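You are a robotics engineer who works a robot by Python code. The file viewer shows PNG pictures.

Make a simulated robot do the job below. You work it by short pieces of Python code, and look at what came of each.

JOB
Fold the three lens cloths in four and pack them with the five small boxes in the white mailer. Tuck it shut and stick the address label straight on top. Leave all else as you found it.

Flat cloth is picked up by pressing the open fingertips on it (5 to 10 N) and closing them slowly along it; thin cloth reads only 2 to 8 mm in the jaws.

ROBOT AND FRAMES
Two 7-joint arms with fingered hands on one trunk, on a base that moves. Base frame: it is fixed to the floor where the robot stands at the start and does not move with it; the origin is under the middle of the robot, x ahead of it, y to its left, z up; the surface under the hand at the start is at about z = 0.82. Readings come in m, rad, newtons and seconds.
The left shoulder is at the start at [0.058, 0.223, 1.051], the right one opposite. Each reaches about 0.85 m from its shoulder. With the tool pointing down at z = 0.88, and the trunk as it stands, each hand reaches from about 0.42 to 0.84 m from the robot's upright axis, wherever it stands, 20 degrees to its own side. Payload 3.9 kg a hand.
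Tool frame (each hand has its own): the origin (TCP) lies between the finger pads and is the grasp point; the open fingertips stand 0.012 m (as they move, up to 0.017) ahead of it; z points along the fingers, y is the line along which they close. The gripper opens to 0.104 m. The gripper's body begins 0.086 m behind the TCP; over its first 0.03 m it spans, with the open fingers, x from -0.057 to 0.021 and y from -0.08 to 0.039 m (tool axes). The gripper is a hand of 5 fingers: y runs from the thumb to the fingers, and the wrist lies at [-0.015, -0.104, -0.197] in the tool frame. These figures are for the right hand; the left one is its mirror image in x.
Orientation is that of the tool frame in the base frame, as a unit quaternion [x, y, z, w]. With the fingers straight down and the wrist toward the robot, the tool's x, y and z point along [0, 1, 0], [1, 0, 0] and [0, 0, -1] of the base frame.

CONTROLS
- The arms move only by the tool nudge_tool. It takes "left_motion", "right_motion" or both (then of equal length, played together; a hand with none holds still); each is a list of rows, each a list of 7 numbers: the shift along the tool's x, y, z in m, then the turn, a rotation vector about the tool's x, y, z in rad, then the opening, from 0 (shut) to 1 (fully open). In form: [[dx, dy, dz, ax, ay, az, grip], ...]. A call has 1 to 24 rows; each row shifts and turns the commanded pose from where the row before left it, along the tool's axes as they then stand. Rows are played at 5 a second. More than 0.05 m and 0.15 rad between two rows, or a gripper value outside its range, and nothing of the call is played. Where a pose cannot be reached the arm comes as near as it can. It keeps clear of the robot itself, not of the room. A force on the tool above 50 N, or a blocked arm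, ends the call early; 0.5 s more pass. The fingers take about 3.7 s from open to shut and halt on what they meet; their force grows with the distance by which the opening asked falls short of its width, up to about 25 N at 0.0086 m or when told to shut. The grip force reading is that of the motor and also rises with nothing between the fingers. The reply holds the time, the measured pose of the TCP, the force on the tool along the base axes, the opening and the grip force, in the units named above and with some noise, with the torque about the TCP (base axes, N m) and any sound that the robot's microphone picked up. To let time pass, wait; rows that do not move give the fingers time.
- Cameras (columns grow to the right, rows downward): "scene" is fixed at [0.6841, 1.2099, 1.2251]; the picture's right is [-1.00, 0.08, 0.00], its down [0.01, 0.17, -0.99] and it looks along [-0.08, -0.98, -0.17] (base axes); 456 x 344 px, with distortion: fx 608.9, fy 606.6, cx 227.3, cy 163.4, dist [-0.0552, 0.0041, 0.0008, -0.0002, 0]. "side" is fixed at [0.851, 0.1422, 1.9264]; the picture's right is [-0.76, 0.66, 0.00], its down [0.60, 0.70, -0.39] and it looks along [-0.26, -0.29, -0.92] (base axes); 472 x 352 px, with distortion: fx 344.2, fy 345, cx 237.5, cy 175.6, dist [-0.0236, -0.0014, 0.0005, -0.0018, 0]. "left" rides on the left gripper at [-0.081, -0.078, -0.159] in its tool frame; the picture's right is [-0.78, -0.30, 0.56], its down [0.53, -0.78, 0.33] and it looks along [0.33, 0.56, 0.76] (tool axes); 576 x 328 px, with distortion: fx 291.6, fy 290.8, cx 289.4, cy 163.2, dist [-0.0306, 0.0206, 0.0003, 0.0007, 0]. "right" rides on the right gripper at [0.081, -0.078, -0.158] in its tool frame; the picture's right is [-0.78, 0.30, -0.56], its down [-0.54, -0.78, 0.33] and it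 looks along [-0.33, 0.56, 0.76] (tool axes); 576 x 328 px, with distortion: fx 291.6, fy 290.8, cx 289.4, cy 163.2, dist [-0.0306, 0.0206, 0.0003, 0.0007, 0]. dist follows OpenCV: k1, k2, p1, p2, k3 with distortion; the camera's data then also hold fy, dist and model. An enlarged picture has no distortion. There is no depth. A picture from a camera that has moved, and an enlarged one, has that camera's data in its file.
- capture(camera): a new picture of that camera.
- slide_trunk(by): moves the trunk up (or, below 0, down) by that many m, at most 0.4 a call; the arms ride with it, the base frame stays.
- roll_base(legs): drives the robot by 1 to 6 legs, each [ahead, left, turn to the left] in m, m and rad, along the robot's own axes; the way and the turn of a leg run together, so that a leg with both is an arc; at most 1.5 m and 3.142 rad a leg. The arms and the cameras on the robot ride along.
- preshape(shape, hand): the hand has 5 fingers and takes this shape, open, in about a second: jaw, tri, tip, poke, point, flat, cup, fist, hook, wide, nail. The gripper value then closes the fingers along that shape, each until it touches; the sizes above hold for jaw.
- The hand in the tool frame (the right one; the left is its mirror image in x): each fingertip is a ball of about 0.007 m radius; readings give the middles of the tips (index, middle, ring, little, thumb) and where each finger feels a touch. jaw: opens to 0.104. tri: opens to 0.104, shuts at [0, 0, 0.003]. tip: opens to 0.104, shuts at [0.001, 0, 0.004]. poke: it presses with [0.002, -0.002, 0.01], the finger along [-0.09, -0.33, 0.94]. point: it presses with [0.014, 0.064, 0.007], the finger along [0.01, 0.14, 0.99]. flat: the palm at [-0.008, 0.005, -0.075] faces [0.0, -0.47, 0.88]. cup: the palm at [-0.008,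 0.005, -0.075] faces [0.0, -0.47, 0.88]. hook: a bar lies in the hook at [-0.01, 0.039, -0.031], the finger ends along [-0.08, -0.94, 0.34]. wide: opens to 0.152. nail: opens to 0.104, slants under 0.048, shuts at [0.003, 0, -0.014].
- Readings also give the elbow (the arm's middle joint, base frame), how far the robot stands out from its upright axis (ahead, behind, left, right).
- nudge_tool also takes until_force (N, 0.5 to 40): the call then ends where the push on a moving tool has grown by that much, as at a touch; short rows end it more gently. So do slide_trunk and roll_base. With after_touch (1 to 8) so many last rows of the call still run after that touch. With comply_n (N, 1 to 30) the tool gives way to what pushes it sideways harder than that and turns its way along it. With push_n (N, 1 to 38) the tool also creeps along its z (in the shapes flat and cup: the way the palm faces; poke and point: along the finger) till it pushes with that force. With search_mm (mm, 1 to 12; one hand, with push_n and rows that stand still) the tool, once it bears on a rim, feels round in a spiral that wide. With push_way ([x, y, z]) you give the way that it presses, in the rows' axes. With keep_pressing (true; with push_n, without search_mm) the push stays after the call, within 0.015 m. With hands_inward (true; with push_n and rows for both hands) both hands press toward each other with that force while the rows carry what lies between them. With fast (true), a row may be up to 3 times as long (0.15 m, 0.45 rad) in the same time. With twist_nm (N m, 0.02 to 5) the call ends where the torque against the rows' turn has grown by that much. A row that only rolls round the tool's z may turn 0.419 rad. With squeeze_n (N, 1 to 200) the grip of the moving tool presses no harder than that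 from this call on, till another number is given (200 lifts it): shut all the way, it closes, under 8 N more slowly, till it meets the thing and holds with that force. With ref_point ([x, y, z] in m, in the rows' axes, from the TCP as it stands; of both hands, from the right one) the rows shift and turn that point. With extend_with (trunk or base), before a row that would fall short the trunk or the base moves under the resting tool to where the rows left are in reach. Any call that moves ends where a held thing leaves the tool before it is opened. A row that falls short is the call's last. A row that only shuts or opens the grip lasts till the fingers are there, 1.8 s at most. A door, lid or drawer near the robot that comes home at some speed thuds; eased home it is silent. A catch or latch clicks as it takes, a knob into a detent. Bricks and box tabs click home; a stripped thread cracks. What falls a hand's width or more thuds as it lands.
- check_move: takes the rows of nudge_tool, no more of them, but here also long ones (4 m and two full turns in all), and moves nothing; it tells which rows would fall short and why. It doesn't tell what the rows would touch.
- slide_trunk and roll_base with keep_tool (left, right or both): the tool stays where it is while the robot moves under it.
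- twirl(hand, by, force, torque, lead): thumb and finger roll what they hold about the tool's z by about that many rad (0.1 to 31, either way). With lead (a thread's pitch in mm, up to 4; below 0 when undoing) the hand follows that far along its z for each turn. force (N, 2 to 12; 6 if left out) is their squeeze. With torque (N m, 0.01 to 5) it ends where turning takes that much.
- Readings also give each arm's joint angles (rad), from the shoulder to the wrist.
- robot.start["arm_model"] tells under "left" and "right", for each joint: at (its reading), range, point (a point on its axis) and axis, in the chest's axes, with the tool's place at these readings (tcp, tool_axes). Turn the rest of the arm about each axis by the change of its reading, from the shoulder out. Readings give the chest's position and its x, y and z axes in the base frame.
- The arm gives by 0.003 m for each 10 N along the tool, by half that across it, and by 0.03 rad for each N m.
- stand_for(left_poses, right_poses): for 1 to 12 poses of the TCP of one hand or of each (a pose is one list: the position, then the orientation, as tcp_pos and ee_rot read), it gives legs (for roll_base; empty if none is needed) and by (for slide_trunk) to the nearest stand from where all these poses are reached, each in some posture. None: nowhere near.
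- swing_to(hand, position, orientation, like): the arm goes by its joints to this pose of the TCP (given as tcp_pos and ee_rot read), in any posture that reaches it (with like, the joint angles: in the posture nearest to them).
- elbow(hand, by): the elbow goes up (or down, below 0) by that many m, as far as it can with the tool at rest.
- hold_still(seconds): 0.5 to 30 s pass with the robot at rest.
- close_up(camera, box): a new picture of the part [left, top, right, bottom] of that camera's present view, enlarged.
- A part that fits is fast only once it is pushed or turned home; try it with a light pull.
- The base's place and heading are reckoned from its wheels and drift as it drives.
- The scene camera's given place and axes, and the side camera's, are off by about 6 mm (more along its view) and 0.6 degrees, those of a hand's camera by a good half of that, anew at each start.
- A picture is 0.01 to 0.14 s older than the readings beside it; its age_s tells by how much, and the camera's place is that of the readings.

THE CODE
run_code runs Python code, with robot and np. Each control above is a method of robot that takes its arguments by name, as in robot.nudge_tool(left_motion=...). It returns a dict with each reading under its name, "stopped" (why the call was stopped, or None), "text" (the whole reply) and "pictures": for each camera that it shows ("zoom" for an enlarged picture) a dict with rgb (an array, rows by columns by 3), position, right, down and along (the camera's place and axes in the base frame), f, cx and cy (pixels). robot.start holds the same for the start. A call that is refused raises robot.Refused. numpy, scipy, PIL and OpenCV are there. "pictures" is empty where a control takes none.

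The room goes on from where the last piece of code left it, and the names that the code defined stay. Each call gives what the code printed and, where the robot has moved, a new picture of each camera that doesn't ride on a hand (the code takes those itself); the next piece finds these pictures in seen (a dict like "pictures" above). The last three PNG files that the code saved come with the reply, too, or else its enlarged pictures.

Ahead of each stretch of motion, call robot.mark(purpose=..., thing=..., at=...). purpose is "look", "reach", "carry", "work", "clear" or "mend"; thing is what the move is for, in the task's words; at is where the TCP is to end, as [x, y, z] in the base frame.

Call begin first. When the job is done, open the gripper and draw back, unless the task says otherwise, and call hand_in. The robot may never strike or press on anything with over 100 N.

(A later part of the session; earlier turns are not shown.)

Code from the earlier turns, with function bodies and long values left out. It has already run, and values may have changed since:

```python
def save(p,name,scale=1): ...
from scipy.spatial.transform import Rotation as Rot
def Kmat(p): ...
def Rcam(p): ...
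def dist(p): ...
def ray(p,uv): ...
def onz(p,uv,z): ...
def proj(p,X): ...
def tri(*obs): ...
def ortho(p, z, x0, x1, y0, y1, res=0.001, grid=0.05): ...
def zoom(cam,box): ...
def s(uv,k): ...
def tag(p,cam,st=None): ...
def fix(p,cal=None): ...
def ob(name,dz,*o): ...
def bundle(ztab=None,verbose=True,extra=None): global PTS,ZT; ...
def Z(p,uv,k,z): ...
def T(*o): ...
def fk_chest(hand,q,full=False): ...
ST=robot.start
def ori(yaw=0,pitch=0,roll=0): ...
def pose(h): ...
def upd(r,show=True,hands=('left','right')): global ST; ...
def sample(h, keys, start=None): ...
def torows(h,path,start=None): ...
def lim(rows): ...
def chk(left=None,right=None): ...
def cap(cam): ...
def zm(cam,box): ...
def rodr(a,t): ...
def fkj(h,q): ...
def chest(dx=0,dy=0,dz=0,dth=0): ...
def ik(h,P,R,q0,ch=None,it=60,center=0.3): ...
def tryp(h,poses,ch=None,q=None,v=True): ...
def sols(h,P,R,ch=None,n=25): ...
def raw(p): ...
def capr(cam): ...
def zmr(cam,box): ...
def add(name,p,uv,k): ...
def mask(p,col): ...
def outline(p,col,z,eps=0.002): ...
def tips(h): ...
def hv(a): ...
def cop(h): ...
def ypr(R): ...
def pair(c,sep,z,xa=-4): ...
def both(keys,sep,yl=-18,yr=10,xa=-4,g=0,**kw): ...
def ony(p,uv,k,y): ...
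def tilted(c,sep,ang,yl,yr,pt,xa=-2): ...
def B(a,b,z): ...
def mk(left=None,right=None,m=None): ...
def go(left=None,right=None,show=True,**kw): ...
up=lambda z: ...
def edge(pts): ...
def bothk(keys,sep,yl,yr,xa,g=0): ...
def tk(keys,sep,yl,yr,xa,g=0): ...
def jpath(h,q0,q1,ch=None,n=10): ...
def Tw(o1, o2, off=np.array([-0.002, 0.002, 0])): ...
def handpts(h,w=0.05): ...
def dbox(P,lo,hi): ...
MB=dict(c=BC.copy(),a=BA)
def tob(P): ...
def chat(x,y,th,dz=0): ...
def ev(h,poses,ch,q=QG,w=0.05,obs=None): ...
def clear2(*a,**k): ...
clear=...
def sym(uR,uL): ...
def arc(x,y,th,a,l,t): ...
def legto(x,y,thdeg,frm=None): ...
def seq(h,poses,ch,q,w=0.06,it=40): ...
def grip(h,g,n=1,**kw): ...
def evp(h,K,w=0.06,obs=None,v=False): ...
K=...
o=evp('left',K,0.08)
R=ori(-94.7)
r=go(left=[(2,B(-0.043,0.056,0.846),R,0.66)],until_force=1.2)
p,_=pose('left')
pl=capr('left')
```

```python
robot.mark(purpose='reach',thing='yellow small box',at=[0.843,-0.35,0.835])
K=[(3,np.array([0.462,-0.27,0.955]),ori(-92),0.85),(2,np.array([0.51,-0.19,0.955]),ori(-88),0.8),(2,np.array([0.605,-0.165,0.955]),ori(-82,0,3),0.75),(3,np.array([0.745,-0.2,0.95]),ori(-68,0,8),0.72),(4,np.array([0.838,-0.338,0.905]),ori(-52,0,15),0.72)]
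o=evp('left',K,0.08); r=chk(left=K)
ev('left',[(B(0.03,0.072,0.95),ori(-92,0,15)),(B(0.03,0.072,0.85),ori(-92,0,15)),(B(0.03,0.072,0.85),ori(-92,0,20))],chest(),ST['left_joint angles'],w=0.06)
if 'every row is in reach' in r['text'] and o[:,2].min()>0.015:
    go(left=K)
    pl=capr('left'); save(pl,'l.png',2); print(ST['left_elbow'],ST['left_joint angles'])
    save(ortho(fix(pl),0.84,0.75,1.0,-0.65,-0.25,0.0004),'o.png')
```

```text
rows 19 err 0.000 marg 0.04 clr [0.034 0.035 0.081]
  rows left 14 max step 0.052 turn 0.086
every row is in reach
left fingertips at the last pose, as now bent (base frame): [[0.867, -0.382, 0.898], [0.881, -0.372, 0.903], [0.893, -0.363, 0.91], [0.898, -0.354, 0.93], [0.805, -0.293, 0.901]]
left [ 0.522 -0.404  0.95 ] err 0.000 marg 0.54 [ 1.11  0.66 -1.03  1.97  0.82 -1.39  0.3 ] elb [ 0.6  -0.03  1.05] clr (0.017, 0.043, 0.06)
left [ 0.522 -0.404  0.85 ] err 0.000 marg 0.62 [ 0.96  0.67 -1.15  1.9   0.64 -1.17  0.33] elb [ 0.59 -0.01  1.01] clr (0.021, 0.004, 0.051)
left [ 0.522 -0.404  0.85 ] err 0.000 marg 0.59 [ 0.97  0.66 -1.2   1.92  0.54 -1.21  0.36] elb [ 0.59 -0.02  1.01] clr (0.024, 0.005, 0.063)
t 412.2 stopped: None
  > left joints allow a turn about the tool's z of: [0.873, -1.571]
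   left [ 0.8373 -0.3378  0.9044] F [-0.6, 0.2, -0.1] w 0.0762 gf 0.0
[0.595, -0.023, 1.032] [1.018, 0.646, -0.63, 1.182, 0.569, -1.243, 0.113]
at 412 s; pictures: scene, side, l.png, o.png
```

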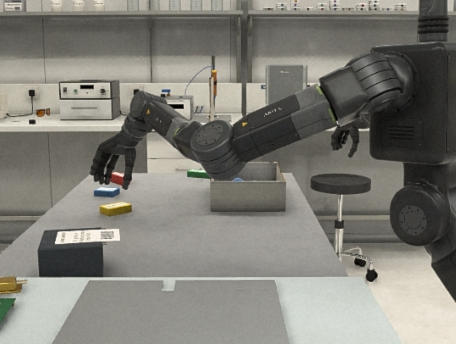

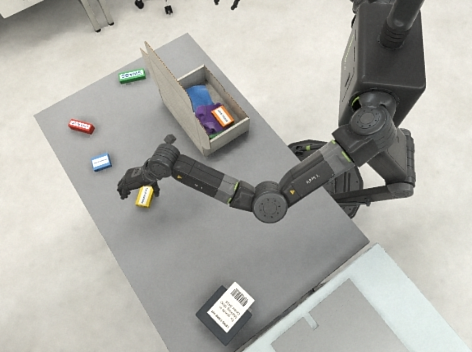

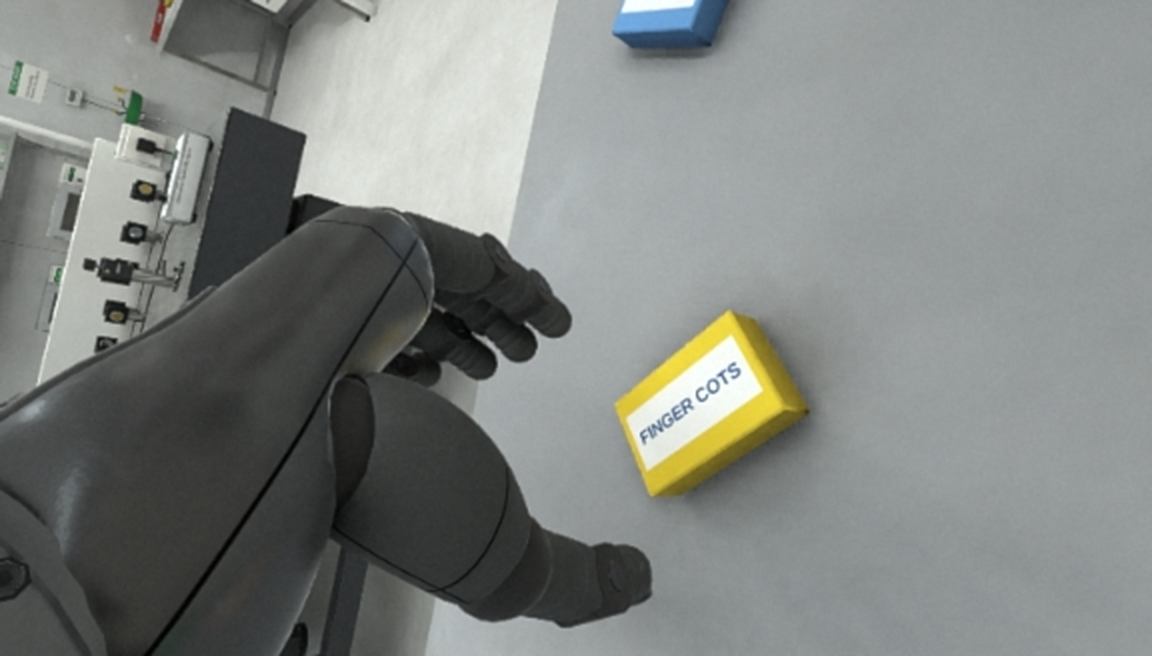

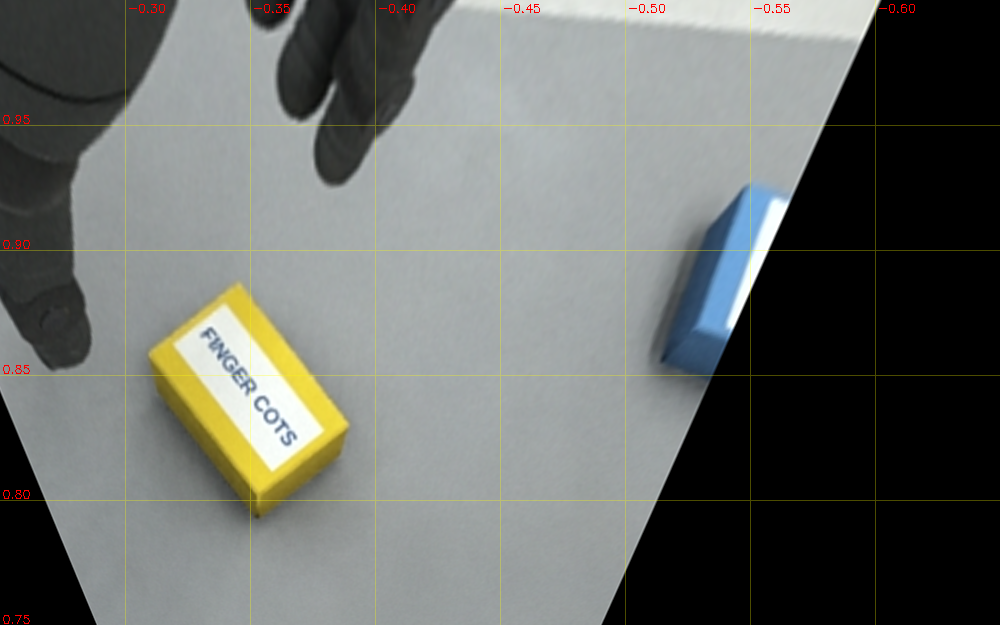

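```python
Py=np.array([0.843,-0.350,0.8355]); Ry=ori(-52,0,15)
go(left=[(1,Py+up(0.03),Ry,0.68),(2,Py,Ry,0.62)])
grip('left',0.34,2); print(tips('left'))
robot.mark(purpose='carry',thing='yellow small box',at=list(B(0.03,0.072,0.85)))
if 0.036<ST['left_grip_width']<0.05:
    go(left=[(1,Py+up(0.025),Ry,0.34),(3,np.array([0.79,-0.26,0.935]),ori(-62,0,15),0.34)])
pl=capr('left'); save(pl,'l.png',2)
```

```text
t 413.3 stopped: None
  > left_touch: [[-0.0089, 0.0447, 0.0126], -, -, -, -]
  > left joints allow a turn about the tool's z of: [0.698, -1.396]
   left [ 0.8443 -0.3499  0.835 ] F [-0.4, -0.4, 1.2] w 0.0659 gf 4.5
t 414.7 stopped: None
  > left_touch: [[-0.0073, 0.0246, 0.0085], [0.0101, 0.0211, 0.0037], [0.0267, 0.0193, 0.0009], -, [-0.0008, -0.0231, 0.0033]]
  > left joints allow a turn about the tool's z of: [0.698, -1.396]
   left [ 0.8437 -0.3502  0.8354] F [-0.1, -0.2, 1.3] w 0.0409 gf 5.0
[[ 0.8569 -0.3745  0.8294]
 [ 0.8693 -0.3648  0.8349]
 [ 0.8811 -0.3534  0.8421]
 [ 0.8881 -0.347   0.858 ]
 [ 0.8255 -0.3271  0.832 ]]
t 416.5 stopped: None
  > left_touch: [[-0.0057, 0.0205, 0.0034], [0.0107, 0.0219, 0.0036], [0.027, 0.0205, 0.0008], -, [-0.0001, -0.0247, 0.0031]]
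  > left joints allow a turn about the tool's z of: [1.92, -1.571]
   left [ 0.7894 -0.2593  0.934 ] F [-0.3, 0.0, -0.4] w 0.0412 gf 4.9
at 416 s; pictures: scene, side, l.png
```

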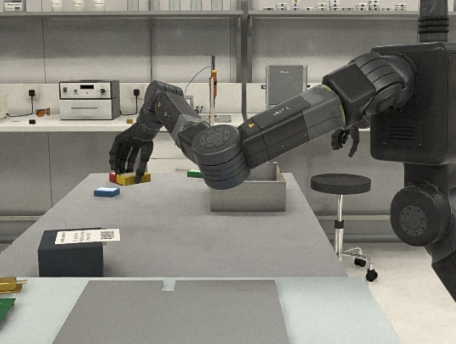

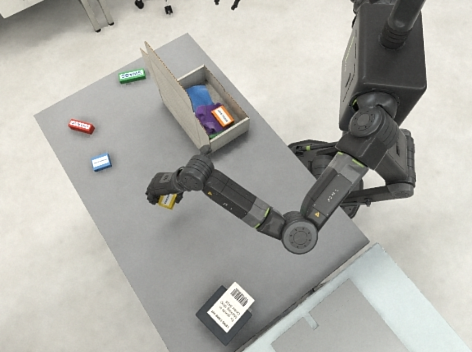

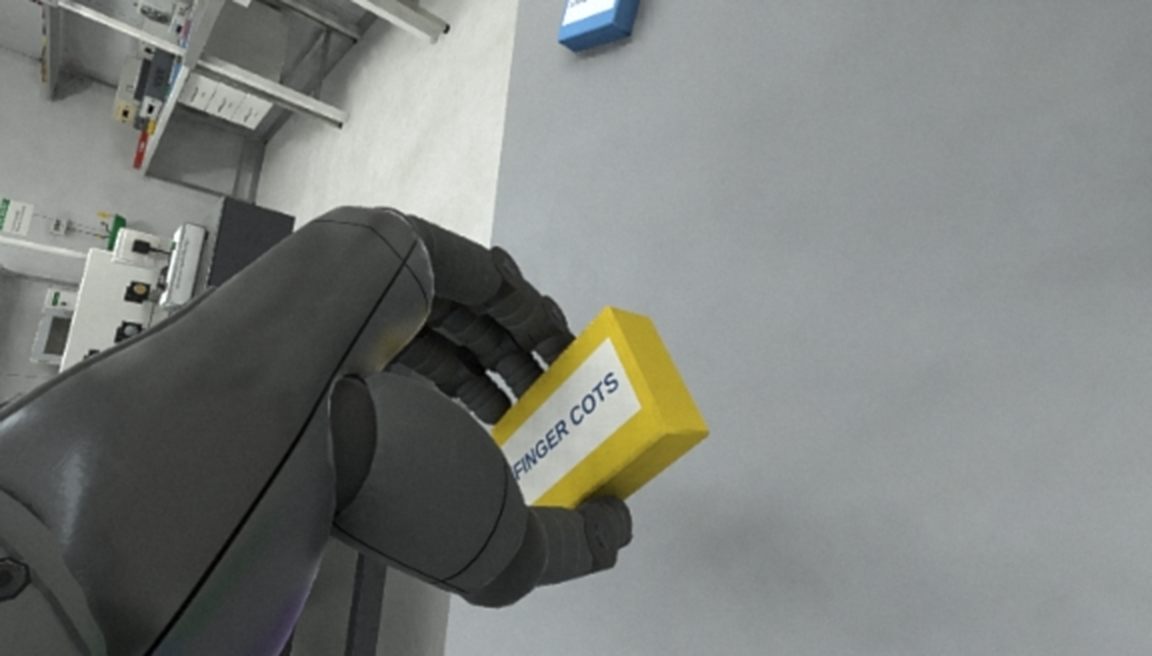

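```python
g=0.34; R=ori(-93,0,17)
K=[(2,np.array([0.70,-0.19,0.95]),ori(-72,0,15),g),(2,np.array([0.605,-0.17,0.955]),ori(-83,0,15),g),(2,np.array([0.525,-0.205,0.955]),ori(-90,0,15),g),(2,np.array([0.50,-0.29,0.955]),R,g),(3,B(0.026,0.072,0.945),R,g),(1,B(0.028,0.070,0.905),R,g)]
o=evp('left',K,0.045); r=chk(left=K)
if 'every row is in reach' in r['text'] and o[:,2].min()>0.012:
    go(left=K)
    pl=capr('left'); save(pl,'l.png',2); print(ST['left_elbow'],ST['left_joint angles'])
```

```text
rows 18 err 0.007 marg 0.00 clr [0.021 0.026 0.054]
  rows left 12 max step 0.062 turn 0.096
left hand would fall short: row 6 (row 6: joint 4 at its end (1 is at the shoulder); short by 0.011 m and 0.017 rad; another posture of the arm reaches the last pose; with extend_with the robot looks for a place from which the rows are in reach)
left fingertips at the last pose, as now bent (base frame): [[0.513, -0.432, 0.901], [0.53, -0.432, 0.905], [0.544, -0.433, 0.914], [0.555, -0.431, 0.93], [0.522, -0.375, 0.903]]
at 416 s; pictures: scene, side
```

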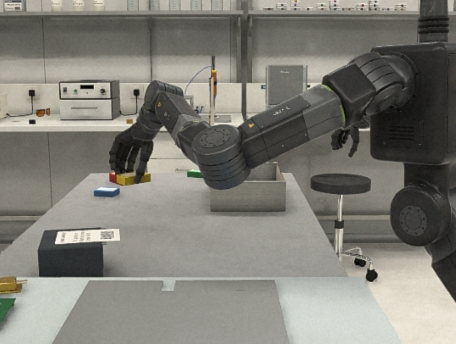

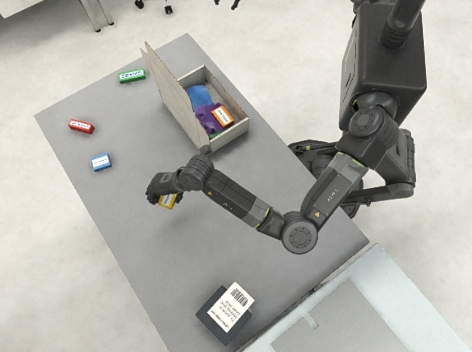

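```python
K=[(2,np.array([0.70,-0.205,0.945]),ori(-78,0,10),g),(2,np.array([0.605,-0.195,0.945]),ori(-93,0,6),g),(2,np.array([0.525,-0.225,0.945]),ori(-97,0,6),g),(2,np.array([0.50,-0.305,0.945]),ori(-95,0,13),g),(3,B(0.026,0.072,0.94),R,g),(1,B(0.028,0.070,0.905),R,g)]
o=evp('left',K,0.045); r=chk(left=K)
if 'every row is in reach' in r['text'] and o[:,2].min()>0.012:
    go(left=K)
    pl=capr('left'); save(pl,'l.png',2); print(ST['left_elbow'],ST['left_joint angles'])
```

```text
rows 18 err 0.000 marg 0.14 clr [0.014 0.026 0.054]
  rows left 12 max step 0.056 turn 0.148
every row is in reach
left fingertips at the last pose, as now bent (base frame): [[0.513, -0.432, 0.901], [0.53, -0.432, 0.905], [0.544, -0.432, 0.914], [0.555, -0.431, 0.929], [0.522, -0.375, 0.903]]
t 420.4 stopped: None
  > left_touch: [[-0.0054, 0.0228, 0.0046], [0.0107, 0.0207, 0.0036], [0.026, 0.0198, 0.001], -, [0.0, -0.0245, 0.0028]]
  > left joints allow a turn about the tool's z of: [3.316, -1.745]
   left [ 0.5195 -0.4057  0.9058] F [-0.4, 0.3, -0.5] w 0.0419 gf 4.6
[0.565, -0.031, 0.982] [0.859, 0.555, -0.846, 1.962, 0.623, -1.431, 0.14]
at 420 s; pictures: scene, side, l.png
```

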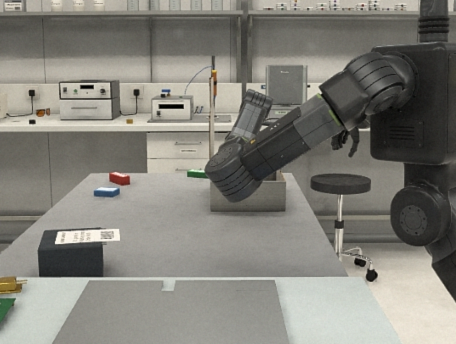

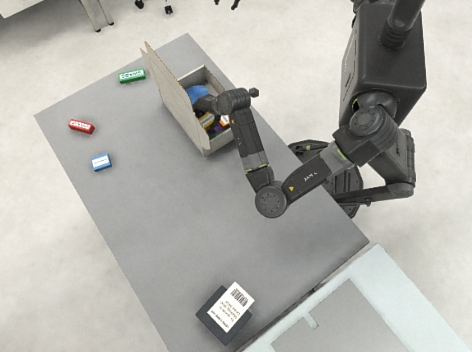

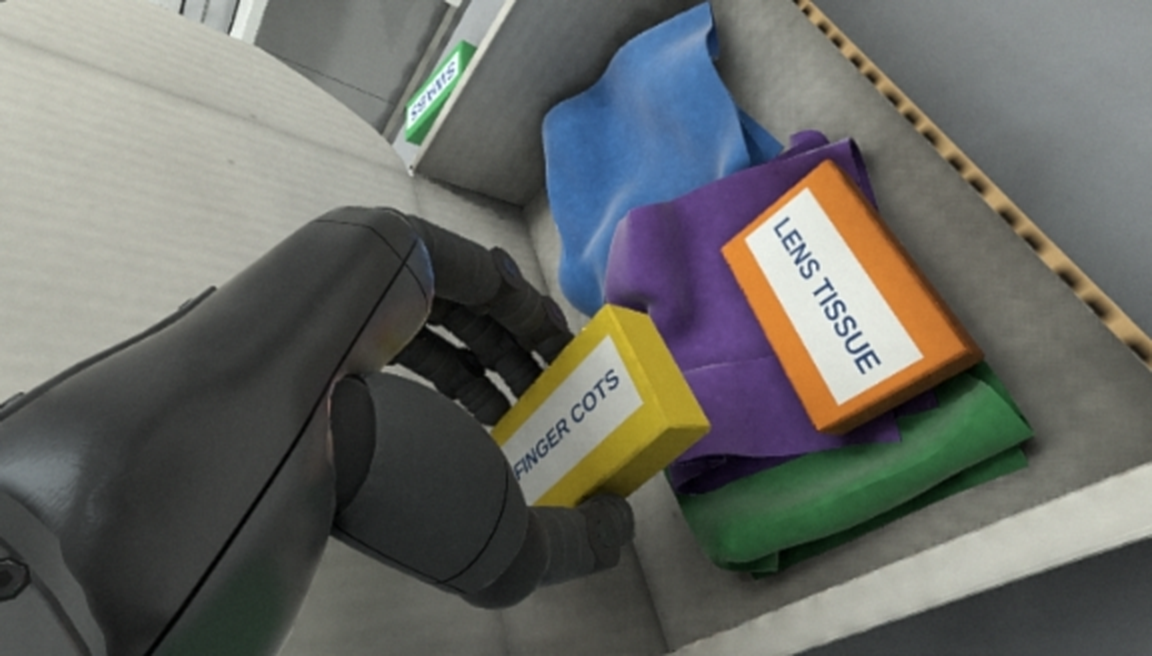

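```python
go(left=[(1,B(0.027,0.067,0.866),R,g)],show=False)
r=go(left=[(4,B(0.027,0.066,0.848),R,g)],until_force=1.2)
robot.mark(purpose='clear',thing='yellow small box',at=list(B(0.02,0.07,0.945)))
grip('left',0.56,1)
p,_=pose('left')
go(left=[(1,p+up(0.02),R,0.56),(2,B(0.02,0.072,0.945),R,0.56)])
pl=capr('left'); save(pl,'l.png',2)
```

```text
t 422.6 stopped: stopped in row 4 (left hand): the force on the tool changed by as much as was asked; the commanded pose now lies on the row's line, as far along as the tool got
  > left_touch: [[-0.0064, 0.0221, 0.0041], [0.0106, 0.0212, 0.0042], [0.0272, 0.0202, 0.0007], -, [-0.0004, -0.0231, 0.0033]]
  > left joints allow a turn about the tool's z of: [3.316, -1.92]
  > stopped in row 4 (left hand): the force on the tool changed by as much as was asked; the commanded pose now lies on the row's line, as far along as the tool got
   left [ 0.5179 -0.4084  0.8528] F [-0.3, 0.4, 0.4] w 0.0412 gf 4.8
   off target left [-0.0004  0.001   0.0048] 0.004
t 423.6 stopped: None
  > left joints allow a turn about the tool's z of: [3.316, -1.92]
   left [ 0.518  -0.4083  0.8526] F [-0.4, 0.4, -0.2] w 0.0571 gf 0.1
t 424.8 stopped: None
  > left joints allow a turn about the tool's z of: [3.316, -1.047]
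   left [ 0.5126 -0.4027  0.9454] F [-0.4, 0.2, -0.3] w 0.058 gf 0.1
at 425 s; pictures: scene, side, l.png
```

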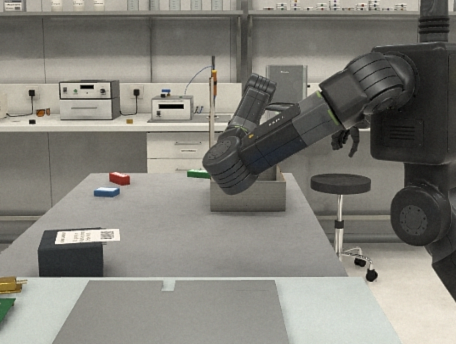

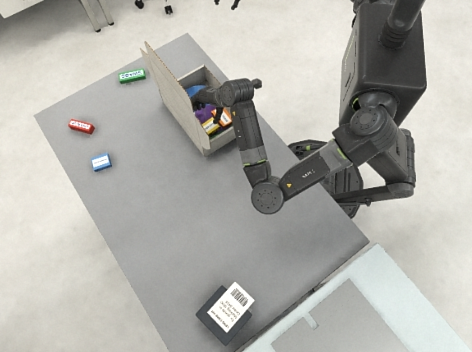

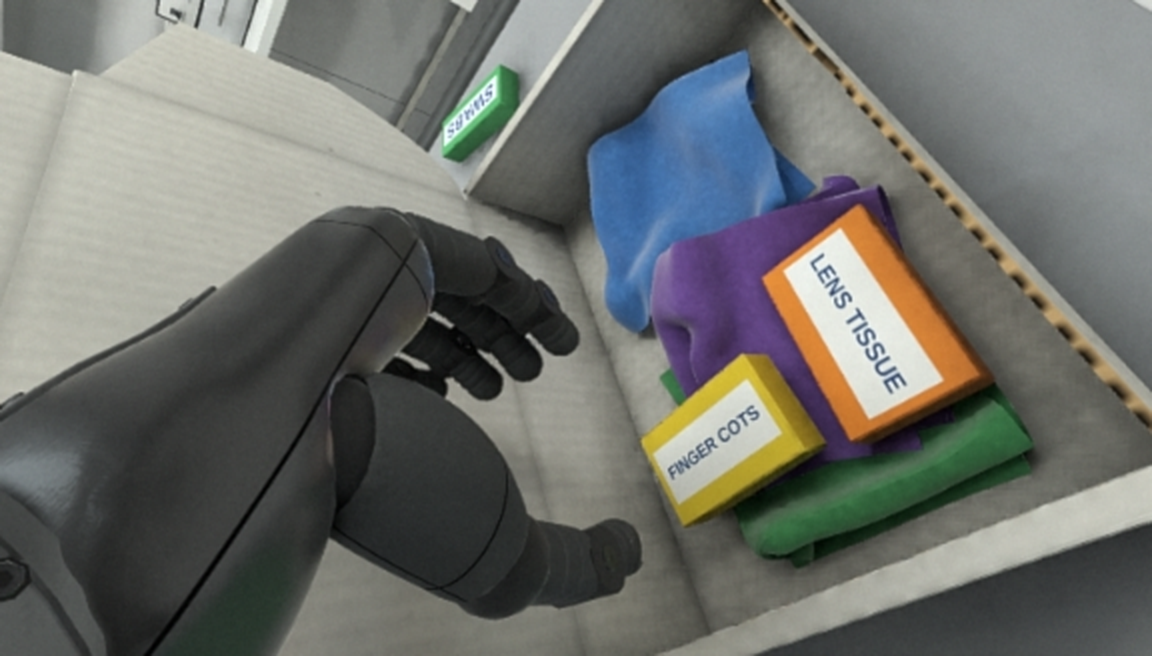

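```python
def tonow(P,R,st):
    x0,y0,t0=ST['robot x, y, heading']; Rz=Rot.from_euler('z',t0-np.radians(st[2])).as_matrix()
    return Rz@(np.array(P)-[st[0],st[1],0])+[x0,y0,0],Rz@R
def armclr(h,st,dz=0):
    x0,y0,t0=ST['robot x, y, heading']; ch=chest(st[0]-x0,st[1]-y0,dz,st[2]-np.degrees(t0)); C_,c_=ch
    p,r,J,pts=fkj(h,np.array(ST[h+'_joint angles'])); pts=(C_@pts.T).T+c_; P=C_@p+c_
    return P.round(3),pts[3].round(3),clear(h,P,C_@r,pts,ST[h+'_grip_width'])
SB=(0.18,-0.19,-66)
Pp,Rp=tonow((0.885,-0.535,0.895),ori(-111,10,28),SB); print(Pp,ypr(Rp))
robot.mark(purpose='reach',thing='blue small box',at=[0.89,-0.558,0.836])
g=0.56
K=[(3,np.array([0.50,-0.305,0.95]),ori(-95,0,12),g),(2,np.array([0.52,-0.22,0.95]),ori(-97,0,6),g),(2,np.array([0.605,-0.185,0.95]),ori(-95,0,7),g),(3,np.array([0.74,-0.195,0.94]),ori(-95,4,16),0.65),(4,Pp,Rp,0.74)]
o=evp('left',K,0.058); r=chk(left=K)
if 'every row is in reach' in r['text'] and o[:,2].min()>0.012:
    go(left=K); print(ST['left_elbow'],ST['left_joint angles']); print(armclr('left',SB))
```

```text
[ 0.8892 -0.232   0.895 ] [-95.08  10.    28.  ]
rows 19 err 0.000 marg 0.12 clr [0.021 0.034 0.079]
  rows left 14 max step 0.051 turn 0.058
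every row is in reach
left fingertips at the last pose, as now bent (base frame): [[0.883, -0.271, 0.894], [0.898, -0.271, 0.902], [0.912, -0.27, 0.912], [0.918, -0.271, 0.931], [0.895, -0.199, 0.885]]
t 429.0 stopped: None
  > left joints allow a turn about the tool's z of: [1.222, -3.84]
   left [ 0.8904 -0.2346  0.8931] F [-0.5, 0.7, 0.0] w 0.0764 gf 0.1
   off target left [ 0.0012 -0.0026 -0.0019] 0.008
[0.588, 0.095, 1.019] [0.688, 0.929, -0.312, 1.162, 1.414, -0.894, -1.204]
(array([ 0.886, -0.538,  0.895]), array([ 0.686, -0.138,  1.02 ]), (0.165, 0.183, 0.085))
at 429 s; pictures: scene, side
```

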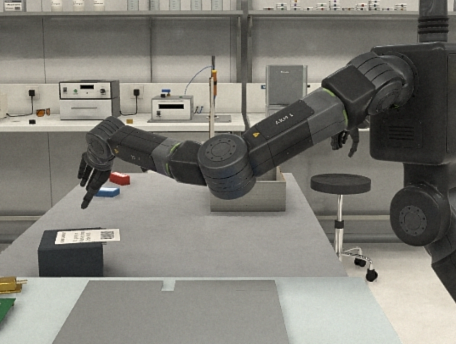

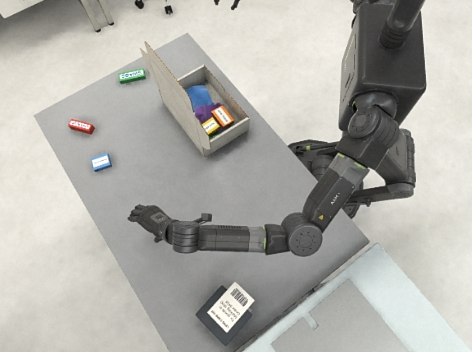

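```python
leg=legto(*SB); print(leg)
upd(robot.roll_base(legs=[leg])); print(ST['robot x, y, heading'],ST['left_elbow'])
pl=capr('left'); save(pl,'l.png',2)
save(ortho(fix(pl),0.838,0.78,1.0,-0.8,-0.45,0.0004),'o.png')
```

```text
[0.11554872697653461, 0.002874159885517288, -0.27791730631625755]
t 431.0 stopped: None
   left [ 0.8829 -0.5403  0.8936] F [-0.1, 0.5, -0.3] w 0.0764 gf 0.1
   right [-0.011  -0.8546  0.9055] F [-0.3, 0.6, -0.3] w 0.0504 gf 0.0
[0.177, -0.1887, -1.158] [0.685, -0.139, 1.019]
at 431 s; pictures: scene, side, l.png, o.png
```

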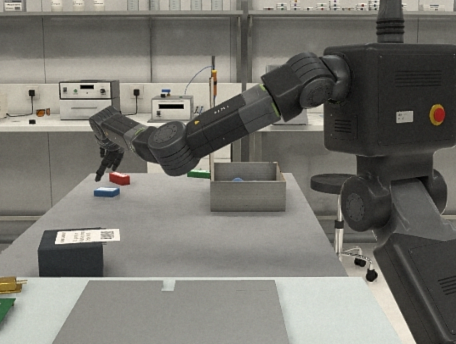

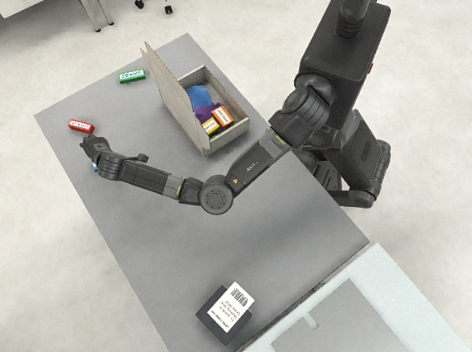

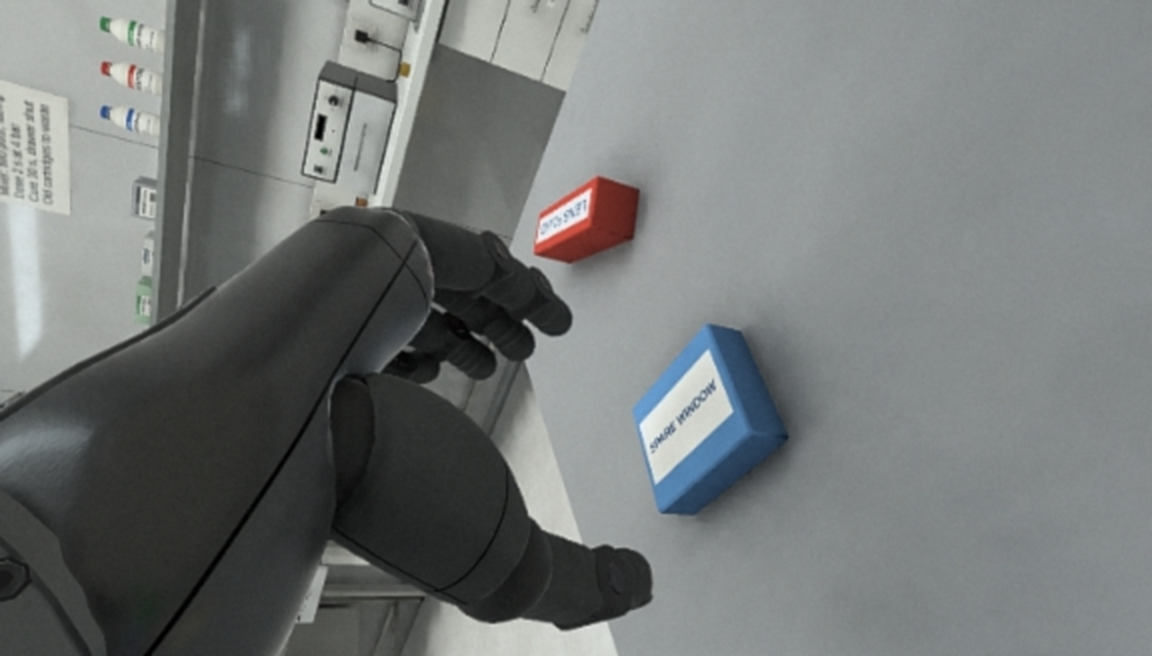

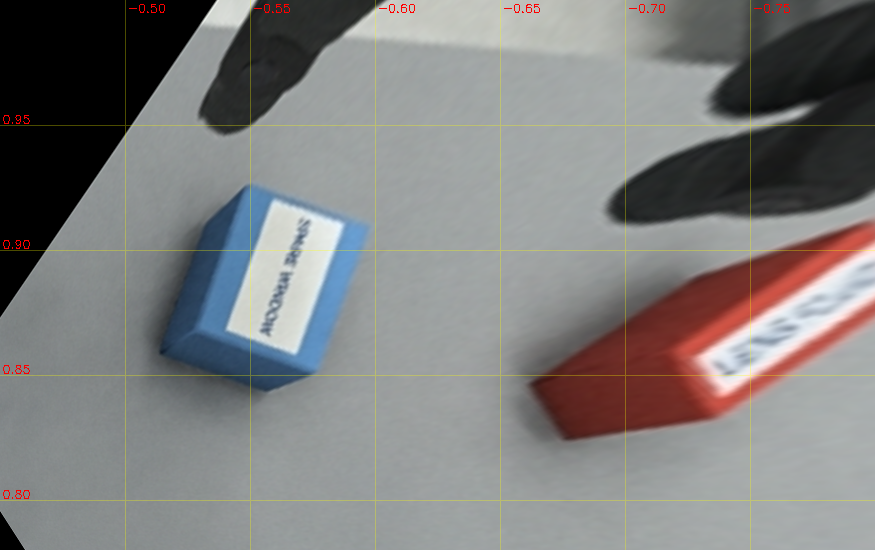

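```python
for uv in [(789,437),(742,333),(695,514)]: print(Z(pl,uv,2,0.82).round(4))
for uv in [(632,411),(708,324),(752,432),(660,513)]: print(Z(pl,uv,2,0.838).round(4))
Pb=np.array([0.888,-0.5615,0.8365])
for pit,rol in ((0,28),(0,20),(3,15),(0,12)):
    Rb=ori(-110,pit,rol); K=[(2,Pb+up(0.03),Rb,0.72),(2,Pb,Rb,0.68)]
    print(pit,rol); o=evp('left',K,0.07); r=chk(left=K)
```

```text
[ 0.8683 -0.5283  0.82  ]
[ 0.8515 -0.5752  0.82  ]
[ 0.9262 -0.5488  0.82  ]
[ 0.91   -0.5968  0.838 ]
[ 0.8508 -0.575   0.838 ]
[ 0.8677 -0.5276  0.838 ]
[ 0.9261 -0.5483  0.838 ]
0 28
rows 4 err 0.000 marg 0.94 clr [0.162 0.167 0.046]
  rows left 4 max step 0.020 turn 0.091
every row is in reach
left fingertips at the last pose, as now bent (base frame): [[0.869, -0.603, 0.83], [0.883, -0.609, 0.838], [0.895, -0.614, 0.849], [0.9, -0.618, 0.869], [0.905, -0.519, 0.834]]
0 20
rows 4 err 0.000 marg 0.75 clr [0.171 0.186 0.024]
  rows left 4 max step 0.020 turn 0.113
every row is in reach
left fingertips at the last pose, as now bent (base frame): [[0.868, -0.603, 0.831], [0.883, -0.609, 0.837], [0.897, -0.614, 0.846], [0.903, -0.619, 0.864], [0.904, -0.519, 0.834]]
3 15
rows 4 err 0.000 marg 0.60 clr [0.176 0.196 0.011]
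  rows left 4 max step 0.020 turn 0.129
every row is in reach
left fingertips at the last pose, as now bent (base frame): [[0.867, -0.603, 0.834], [0.883, -0.609, 0.838], [0.897, -0.614, 0.846], [0.906, -0.619, 0.864], [0.904, -0.519, 0.832]]
0 12
rows 6 err 0.000 marg 0.44 clr [ 0.173  0.193 -0.008]
  rows left 4 max step 0.020 turn 0.165
every row is in reach
left fingertips at the last pose, as now bent (base frame): [[0.867, -0.603, 0.832], [0.883, -0.609, 0.835], [0.898, -0.615, 0.842], [0.907, -0.62, 0.859], [0.904, -0.519, 0.834]]
at 431 s; pictures: scene, side
```

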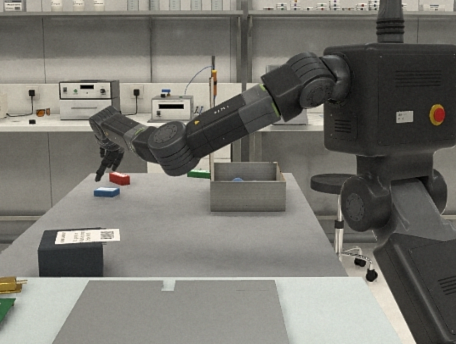

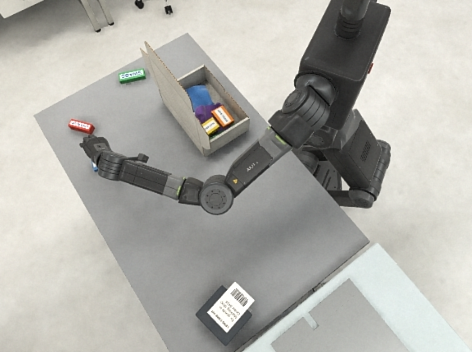

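```python
def nowclr(h):
    b=ST['robot x, y, heading']; return armclr(h,(b[0],b[1],np.degrees(b[2])))
Pb=np.array([0.8885,-0.562,0.8362]); Rb=ori(-110,0,25)
go(left=[(2,Pb+up(0.022),Rb,0.70)]); c=nowclr('left'); print(c,ST['left_elbow'])
if c[2][2]>0.028:
    go(left=[(2,Pb,Rb,0.64)]); print(nowclr('left'))
    grip('left',0.36,2); print(tips('left'))
pl=capr('left'); save(pl,'l.png',2)
```

```text
t 431.8 stopped: None
  > left joints allow a turn about the tool's z of: [0.524, -2.967]
   left [ 0.8884 -0.5621  0.8583] F [-0.3, 0.3, -0.2] w 0.0728 gf 0.0
(array([ 0.888, -0.562,  0.859]), array([ 0.68 , -0.196,  1.027]), (0.168, 0.18, 0.039)) [0.68, -0.195, 1.028]
t 432.6 stopped: None
  > left_touch: [[-0.0106, 0.0441, 0.0126], -, -, -, -]
  > left joints allow a turn about the tool's z of: [0.524, -2.793]
   left [ 0.889  -0.5624  0.8361] F [0.0, 0.2, 0.5] w 0.0664 gf 0.1
(array([ 0.888, -0.563,  0.837]), array([ 0.675, -0.199,  1.02 ]), (0.168, 0.174, 0.037))
t 433.8 stopped: None
  > left_touch: [[-0.007, 0.0285, 0.008], [0.0103, 0.0251, 0.004], -, -, [0.0005, -0.025, 0.002]]
  > left joints allow a turn about the tool's z of: [0.524, -2.793]
   left [ 0.8887 -0.5623  0.8363] F [-0.3, 0.1, 1.0] w 0.0463 gf 5.0
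[[ 0.8751 -0.5898  0.8303]
 [ 0.889  -0.5957  0.8374]
 [ 0.904  -0.5944  0.8484]
 [ 0.9104 -0.5998  0.8652]
 [ 0.9007 -0.5331  0.8337]]
at 434 s; pictures: scene, side, l.png
```

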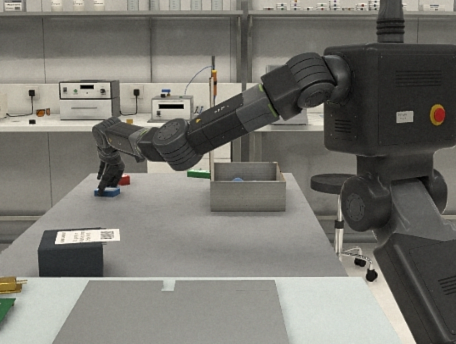

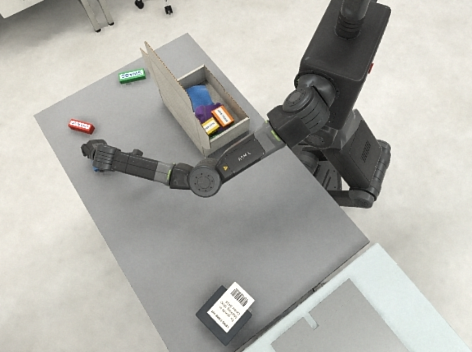

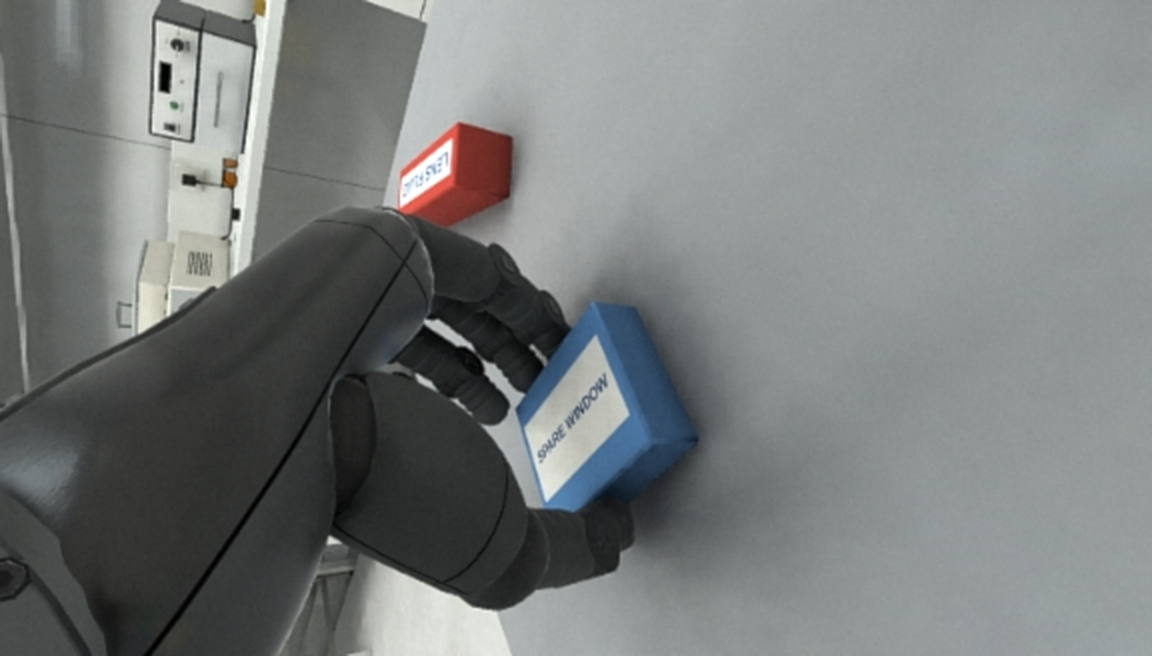

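```python
qR=ST['right_joint angles']
for st in [(0.12,-0.53,15),(0.12,-0.52,25),(0.13,-0.54,30),(0.11,-0.54,40)]:
    ch=chat(*st,-0.08); print(st,'leg dist',np.hypot(st[0]-0.315,st[1]+0.83).round(3))
    for R_ in (ori(33,8,0),ori(33,8,-12)):
        ev('right',[((0.868,-0.727,0.842),R_)],ch,[0.9,0.7,-0.5,1.2,0.6,-1.0,0.3],w=0.06)
    ev('right',[((0.598,-0.80,0.836),ori(63,0,0)),(B(0.02,-0.075,0.85),ori(-4.7,8)),(B(-0.04,-0.055,0.85),ori(-4.7,0))],ch,[0.9,0.9,-0.8,1.8,0.8,-1.0,0.3],w=0.06)
    ev('left',[(B(0.028,0.003,0.855),ori(-4.7,8,25)),(B(0.028,0.003,0.855),ori(-45,5,25))],ch,[0.9,0.6,-0.8,1.8,0.6,-1.0,0.3],w=0.06)
```

```text
(0.12, -0.53, 15) leg dist 0.358
right [ 0.868 -0.727  0.842] err 0.000 marg 0.88 [ 0.9   0.66 -0.58  0.92  1.16 -0.89 -0.44] elb [ 0.47 -0.87  1.02] clr (0.148, 0.183, 0.11)
right [ 0.868 -0.727  0.842] err 0.000 marg 1.06 [ 0.85  0.69 -0.66  1.1   0.87 -0.83 -0.22] elb [ 0.46 -0.88  1.01] clr (0.131, 0.152, 0.096)
right [ 0.598 -0.8    0.836] err 0.000 marg 0.68 [ 0.45  1.49 -0.84  1.84  1.86 -0.69 -0.78] elb [ 0.32 -1.04  1.14] clr (0.074, 0.122, 0.173)
right [ 0.5   -0.549  0.85 ] err 0.000 marg 0.17 [-0.06 -0.01 -0.57  2.35 -0.63 -1.71  0.62] elb [ 0.2  -0.72  0.84] clr (0.017, 0.008, 0.045)
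right [ 0.442 -0.525  0.85 ] err 0.000 marg 0.14 [-0.16 -0.18 -0.64  2.38 -0.76 -1.8   0.53] elb [ 0.16 -0.68  0.85] clr (0.071, -0.006, 0.083)
left [ 0.514 -0.472  0.855] err 0.000 marg 0.27 [ 0.3  -0.13 -1.01  1.92 -0.61 -1.73  0.33] elb [ 0.21 -0.34  0.87] clr (0.009, 0.007, 0.048)
left [ 0.514 -0.472  0.855] err 0.000 marg 0.40 [ 0.51  0.23 -1.05  2.11  0.11 -1.43  0.03] elb [ 0.24 -0.21  0.89] clr (0.01, 0.01, 0.058)
(0.12, -0.52, 25) leg dist 0.366
right [ 0.868 -0.727  0.842] err 0.000 marg 1.09 [ 0.64  0.94 -0.44  1.13  1.25 -0.85 -0.35] elb [ 0.47 -0.89  1.02] clr (0.148, 0.183, 0.122)
right [ 0.868 -0.727  0.842] err 0.000 marg 1.21 [ 0.61  0.98 -0.52  1.29  0.93 -0.8  -0.11] elb [ 0.47 -0.9   1.02] clr (0.131, 0.152, 0.106)
right [ 0.598 -0.8    0.836] err 0.000 marg 0.61 [ 0.74  1.79 -1.37  1.9   2.26 -0.46 -1.1 ] elb [ 0.35 -1.02  1.21] clr (0.074, 0.122, 0.173)
right [ 0.5   -0.549  0.85 ] err 0.000 marg 0.04 [ 1.57  0.58 -2.26  2.48  0.57 -1.83  2.57] elb [ 0.57 -0.74  1.16] clr (0.017, 0.008, 0.019)
right [ 0.442 -0.525  0.85 ] err 0.000 marg 0.01 [ 1.58  0.42 -2.19  2.5   0.79 -1.8   2.72] elb [ 0.57 -0.69  1.16] clr (0.071, -0.006, 0.003)
left [ 0.514 -0.472  0.855] err 0.000 marg 0.24 [ 0.51 -0.16 -1.24  1.8  -0.4  -1.76  0.51] elb [ 0.23 -0.3   0.89] clr (0.009, 0.007, 0.051)
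left [ 0.514 -0.472  0.855] err 0.000 marg 0.53 [ 0.73  0.15 -1.29  1.98  0.22 -1.34  0.16] elb [ 0.24 -0.19  0.93] clr (0.01, 0.01, 0.067)
(0.13, -0.54, 30) leg dist 0.344
right [ 0.868 -0.727  0.842] err 0.000 marg 1.22 [ 0.44  1.08 -0.37  1.29  1.25 -0.79 -0.19] elb [ 0.49 -0.92  1.03] clr (0.148, 0.183, 0.141)
right [ 0.868 -0.727  0.842] err 0.000 marg 1.08 [ 0.43  1.11 -0.44  1.43  0.9  -0.76  0.07] elb [ 0.48 -0.93  1.04] clr (0.131, 0.152, 0.12)
right [ 0.598 -0.8    0.836] err 0.000 marg 0.51 [ 0.93  1.9  -1.61  2.    2.21 -0.4  -1.06] elb [ 0.37 -1.03  1.22] clr (0.074, 0.122, 0.173)
right [ 0.5   -0.549  0.85 ] err 0.711 marg 0.00 [-1.15  2.57  1.63  2.51  2.86  2.01 -1.81] elb [ 0.57 -0.73  1.29] clr (0.017, 0.008, 0.092)
right [ 0.442 -0.525  0.85 ] err 0.772 marg 0.00 [-1.15  2.57  1.72  2.51  2.86  2.01 -2.39] elb [ 0.57 -0.73  1.29] clr (0.071, -0.006, 0.098)
left [ 0.514 -0.472  0.855] err 0.000 marg 0.27 [ 0.55 -0.14 -1.3   1.83 -0.32 -1.74  0.52] elb [ 0.23 -0.3   0.9 ] clr (0.009, 0.007, 0.053)
left [ 0.514 -0.472  0.855] err 0.000 marg 0.53 [ 0.77  0.15 -1.33  1.99  0.28 -1.29  0.14] elb [ 0.23 -0.19  0.94] clr (0.01, 0.01, 0.072)
(0.11, -0.54, 40) leg dist 0.355
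right [ 0.868 -0.727  0.842] err 0.000 marg 1.10 [-0.05  1.33 -0.11  1.31  1.53 -0.58 -0.21] elb [ 0.49 -0.92  1.09] clr (0.148, 0.183, 0.144)
right [ 0.868 -0.727  0.842] err 0.000 marg 1.06 [-0.02  1.42 -0.28  1.45  1.03 -0.51  0.28] elb [ 0.5  -0.93  1.12] clr (0.131, 0.152, 0.123)
right [ 0.598 -0.8    0.836] err 0.000 marg 0.47 [ 0.02  2.1  -1.3   1.98  0.9   0.48  0.45] elb [ 0.47 -0.91  1.32] clr (0.074, 0.122, 0.173)
right [ 0.5   -0.549  0.85 ] err 0.027 marg 0.00 [ 1.58  0.74 -2.36  2.51  0.59 -1.91  2.76] elb [ 0.61 -0.69  1.16] clr (0.017, 0.008, -0.008)
right [ 0.442 -0.525  0.85 ] err 0.035 marg 0.00 [ 1.53  0.6  -2.21  2.51  0.8  -1.9   2.88] elb [ 0.6  -0.64  1.15] clr (0.071, -0.006, -0.043)
left [ 0.514 -0.472  0.855] err 0.000 marg 0.16 [ 0.81 -0.24 -1.51  1.66 -0.05 -1.65  0.71] elb [ 0.23 -0.28  0.96] clr (0.009, 0.007, 0.069)
left [ 0.514 -0.472  0.855] err 0.000 marg 0.41 [ 0.98  0.01 -1.52  1.8   0.43 -1.11  0.2 ] elb [ 0.21 -0.19  0.99] clr (0.01, 0.01, 0.084)
at 434 s; pictures: none, as the robot has not moved
```

```python
S2=(0.12,-0.522,20)
Pp,Rp=tonow((0.862,-0.735,0.91),ori(33,8,-3),S2); print(Pp,ypr(Rp),ST['right_tcp_pos'])
robot.mark(purpose='carry',thing='blue small box',at=list(B(0.02,0.003,0.855)))
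g=0.36
KL=[(2,Pb+np.array([0,0.004,0.035]),Rb,g),(5,np.array([0.84,-0.39,0.965]),ori(-100,0,25),g)]
KR=[(7,Pp,Rp,0.62)]
o=evp('left',KL,0.047); r=chk(left=KL,right=KR)
if 'every row is in reach' in r['text']:
    go(left=KL,right=KR,squeeze_n=5)
    b0=ST['robot x, y, heading']; leg=legto(*S2); print(leg)
    for t in np.linspace(0,1,7):
        x,y,th=arc(*b0,*(np.array(leg)*t)); st=(x,y,np.degrees(th)); print(np.round(st,2),armclr('left',st),armclr('right',st))
pl=capr('left'); save(pl,'l.png',2)
```

```text
[ 0.0117 -0.9428  0.91  ] [-53.35   8.    -3.  ] [-0.0112, -0.8548, 0.9052]
rows 9 err 0.000 marg 0.72 clr [0.088 0.177 0.039]
  rows left 7 max step 0.058 turn 0.035
  rows right 7 max step 0.013 turn 0.045
every row is in reach
left fingertips at the last pose, as now bent (base frame): [[0.831, -0.42, 0.959], [0.846, -0.423, 0.967], [0.86, -0.419, 0.977], [0.867, -0.424, 0.994], [0.846, -0.36, 0.963]]
right fingertips at the last pose, as now bent (base frame): [[0.036, -0.966, 0.911], [0.023, -0.976, 0.912], [0.009, -0.986, 0.917], [-0.003, -0.994, 0.93], [-0.008, -0.916, 0.903]]
t 437.2 stopped: None
  > left_touch: [[-0.0058, 0.0248, 0.0041], [0.0108, 0.0245, 0.004], -, -, [0.0004, -0.0255, 0.0028]]
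  > left joints allow a turn about the tool's z of: [0.175, 0.0]
  > right joints allow a turn about the tool's z of: [2.269, -0.698]
   left [ 0.8399 -0.3903  0.9663] F [-0.4, 0.5, -0.9] w 0.0445 gf 4.6
   right [ 0.0117 -0.9424  0.9108] F [-0.3, 0.2, -0.2] w 0.064 gf 0.1
[0.08674123931546407, -0.3621501555906221, 1.5070658503988659]
[  0.18  -0.19 -66.35] (array([ 0.839, -0.39 ,  0.967]), array([0.692, 0.   , 1.233]), (0.087, 0.19, 0.157)) (array([ 0.011, -0.942,  0.911]), array([-0.177, -0.559,  1.053]), (0.529, 0.406, 0.434))
[  0.13  -0.23 -51.96] (array([ 0.824, -0.263,  0.967]), array([0.585, 0.079, 1.233]), (0.086, 0.213, 0.16)) (array([ 0.16 , -1.003,  0.911]), array([-0.119, -0.679,  1.053]), (0.439, 0.358, 0.432))
[  0.1   -0.28 -37.57] (array([ 0.778, -0.143,  0.967]), array([0.461, 0.129, 1.233]), (0.139, 0.237, 0.198)) (array([ 0.318, -1.025,  0.911]), array([-0.032, -0.78 ,  1.053]), (0.344, 0.322, 0.383))
[  0.08  -0.34 -23.17] (array([ 0.703, -0.038,  0.967]), array([0.329, 0.146, 1.233]), (0.201, 0.279, 0.259)) (array([ 0.477, -1.007,  0.911]), array([ 0.077, -0.857,  1.053]), (0.249, 0.3, 0.332))
[ 0.08 -0.41 -8.78] (array([0.605, 0.045, 0.967]), array([0.197, 0.13 , 1.233]), (0.264, 0.336, 0.328)) (array([ 0.627, -0.95 ,  0.911]), array([ 0.202, -0.904,  1.053]), (0.163, 0.262, 0.247))
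[ 0.09 -0.47  5.61] (array([0.489, 0.101, 0.967]), array([0.073, 0.082, 1.233]), (0.334, 0.354, 0.354)) (array([ 0.758, -0.857,  0.911]), array([ 0.335, -0.918,  1.053]), (0.111, 0.216, 0.177))
[ 0.12 -0.52 20.  ] (array([0.363, 0.126, 0.967]), array([-0.036,  0.004,  1.233]), (0.407, 0.374, 0.369)) (array([ 0.862, -0.735,  0.911]), array([ 0.467, -0.899,  1.053]), (0.138, 0.209, 0.126))
at 437 s; pictures: scene, side, l.png
```

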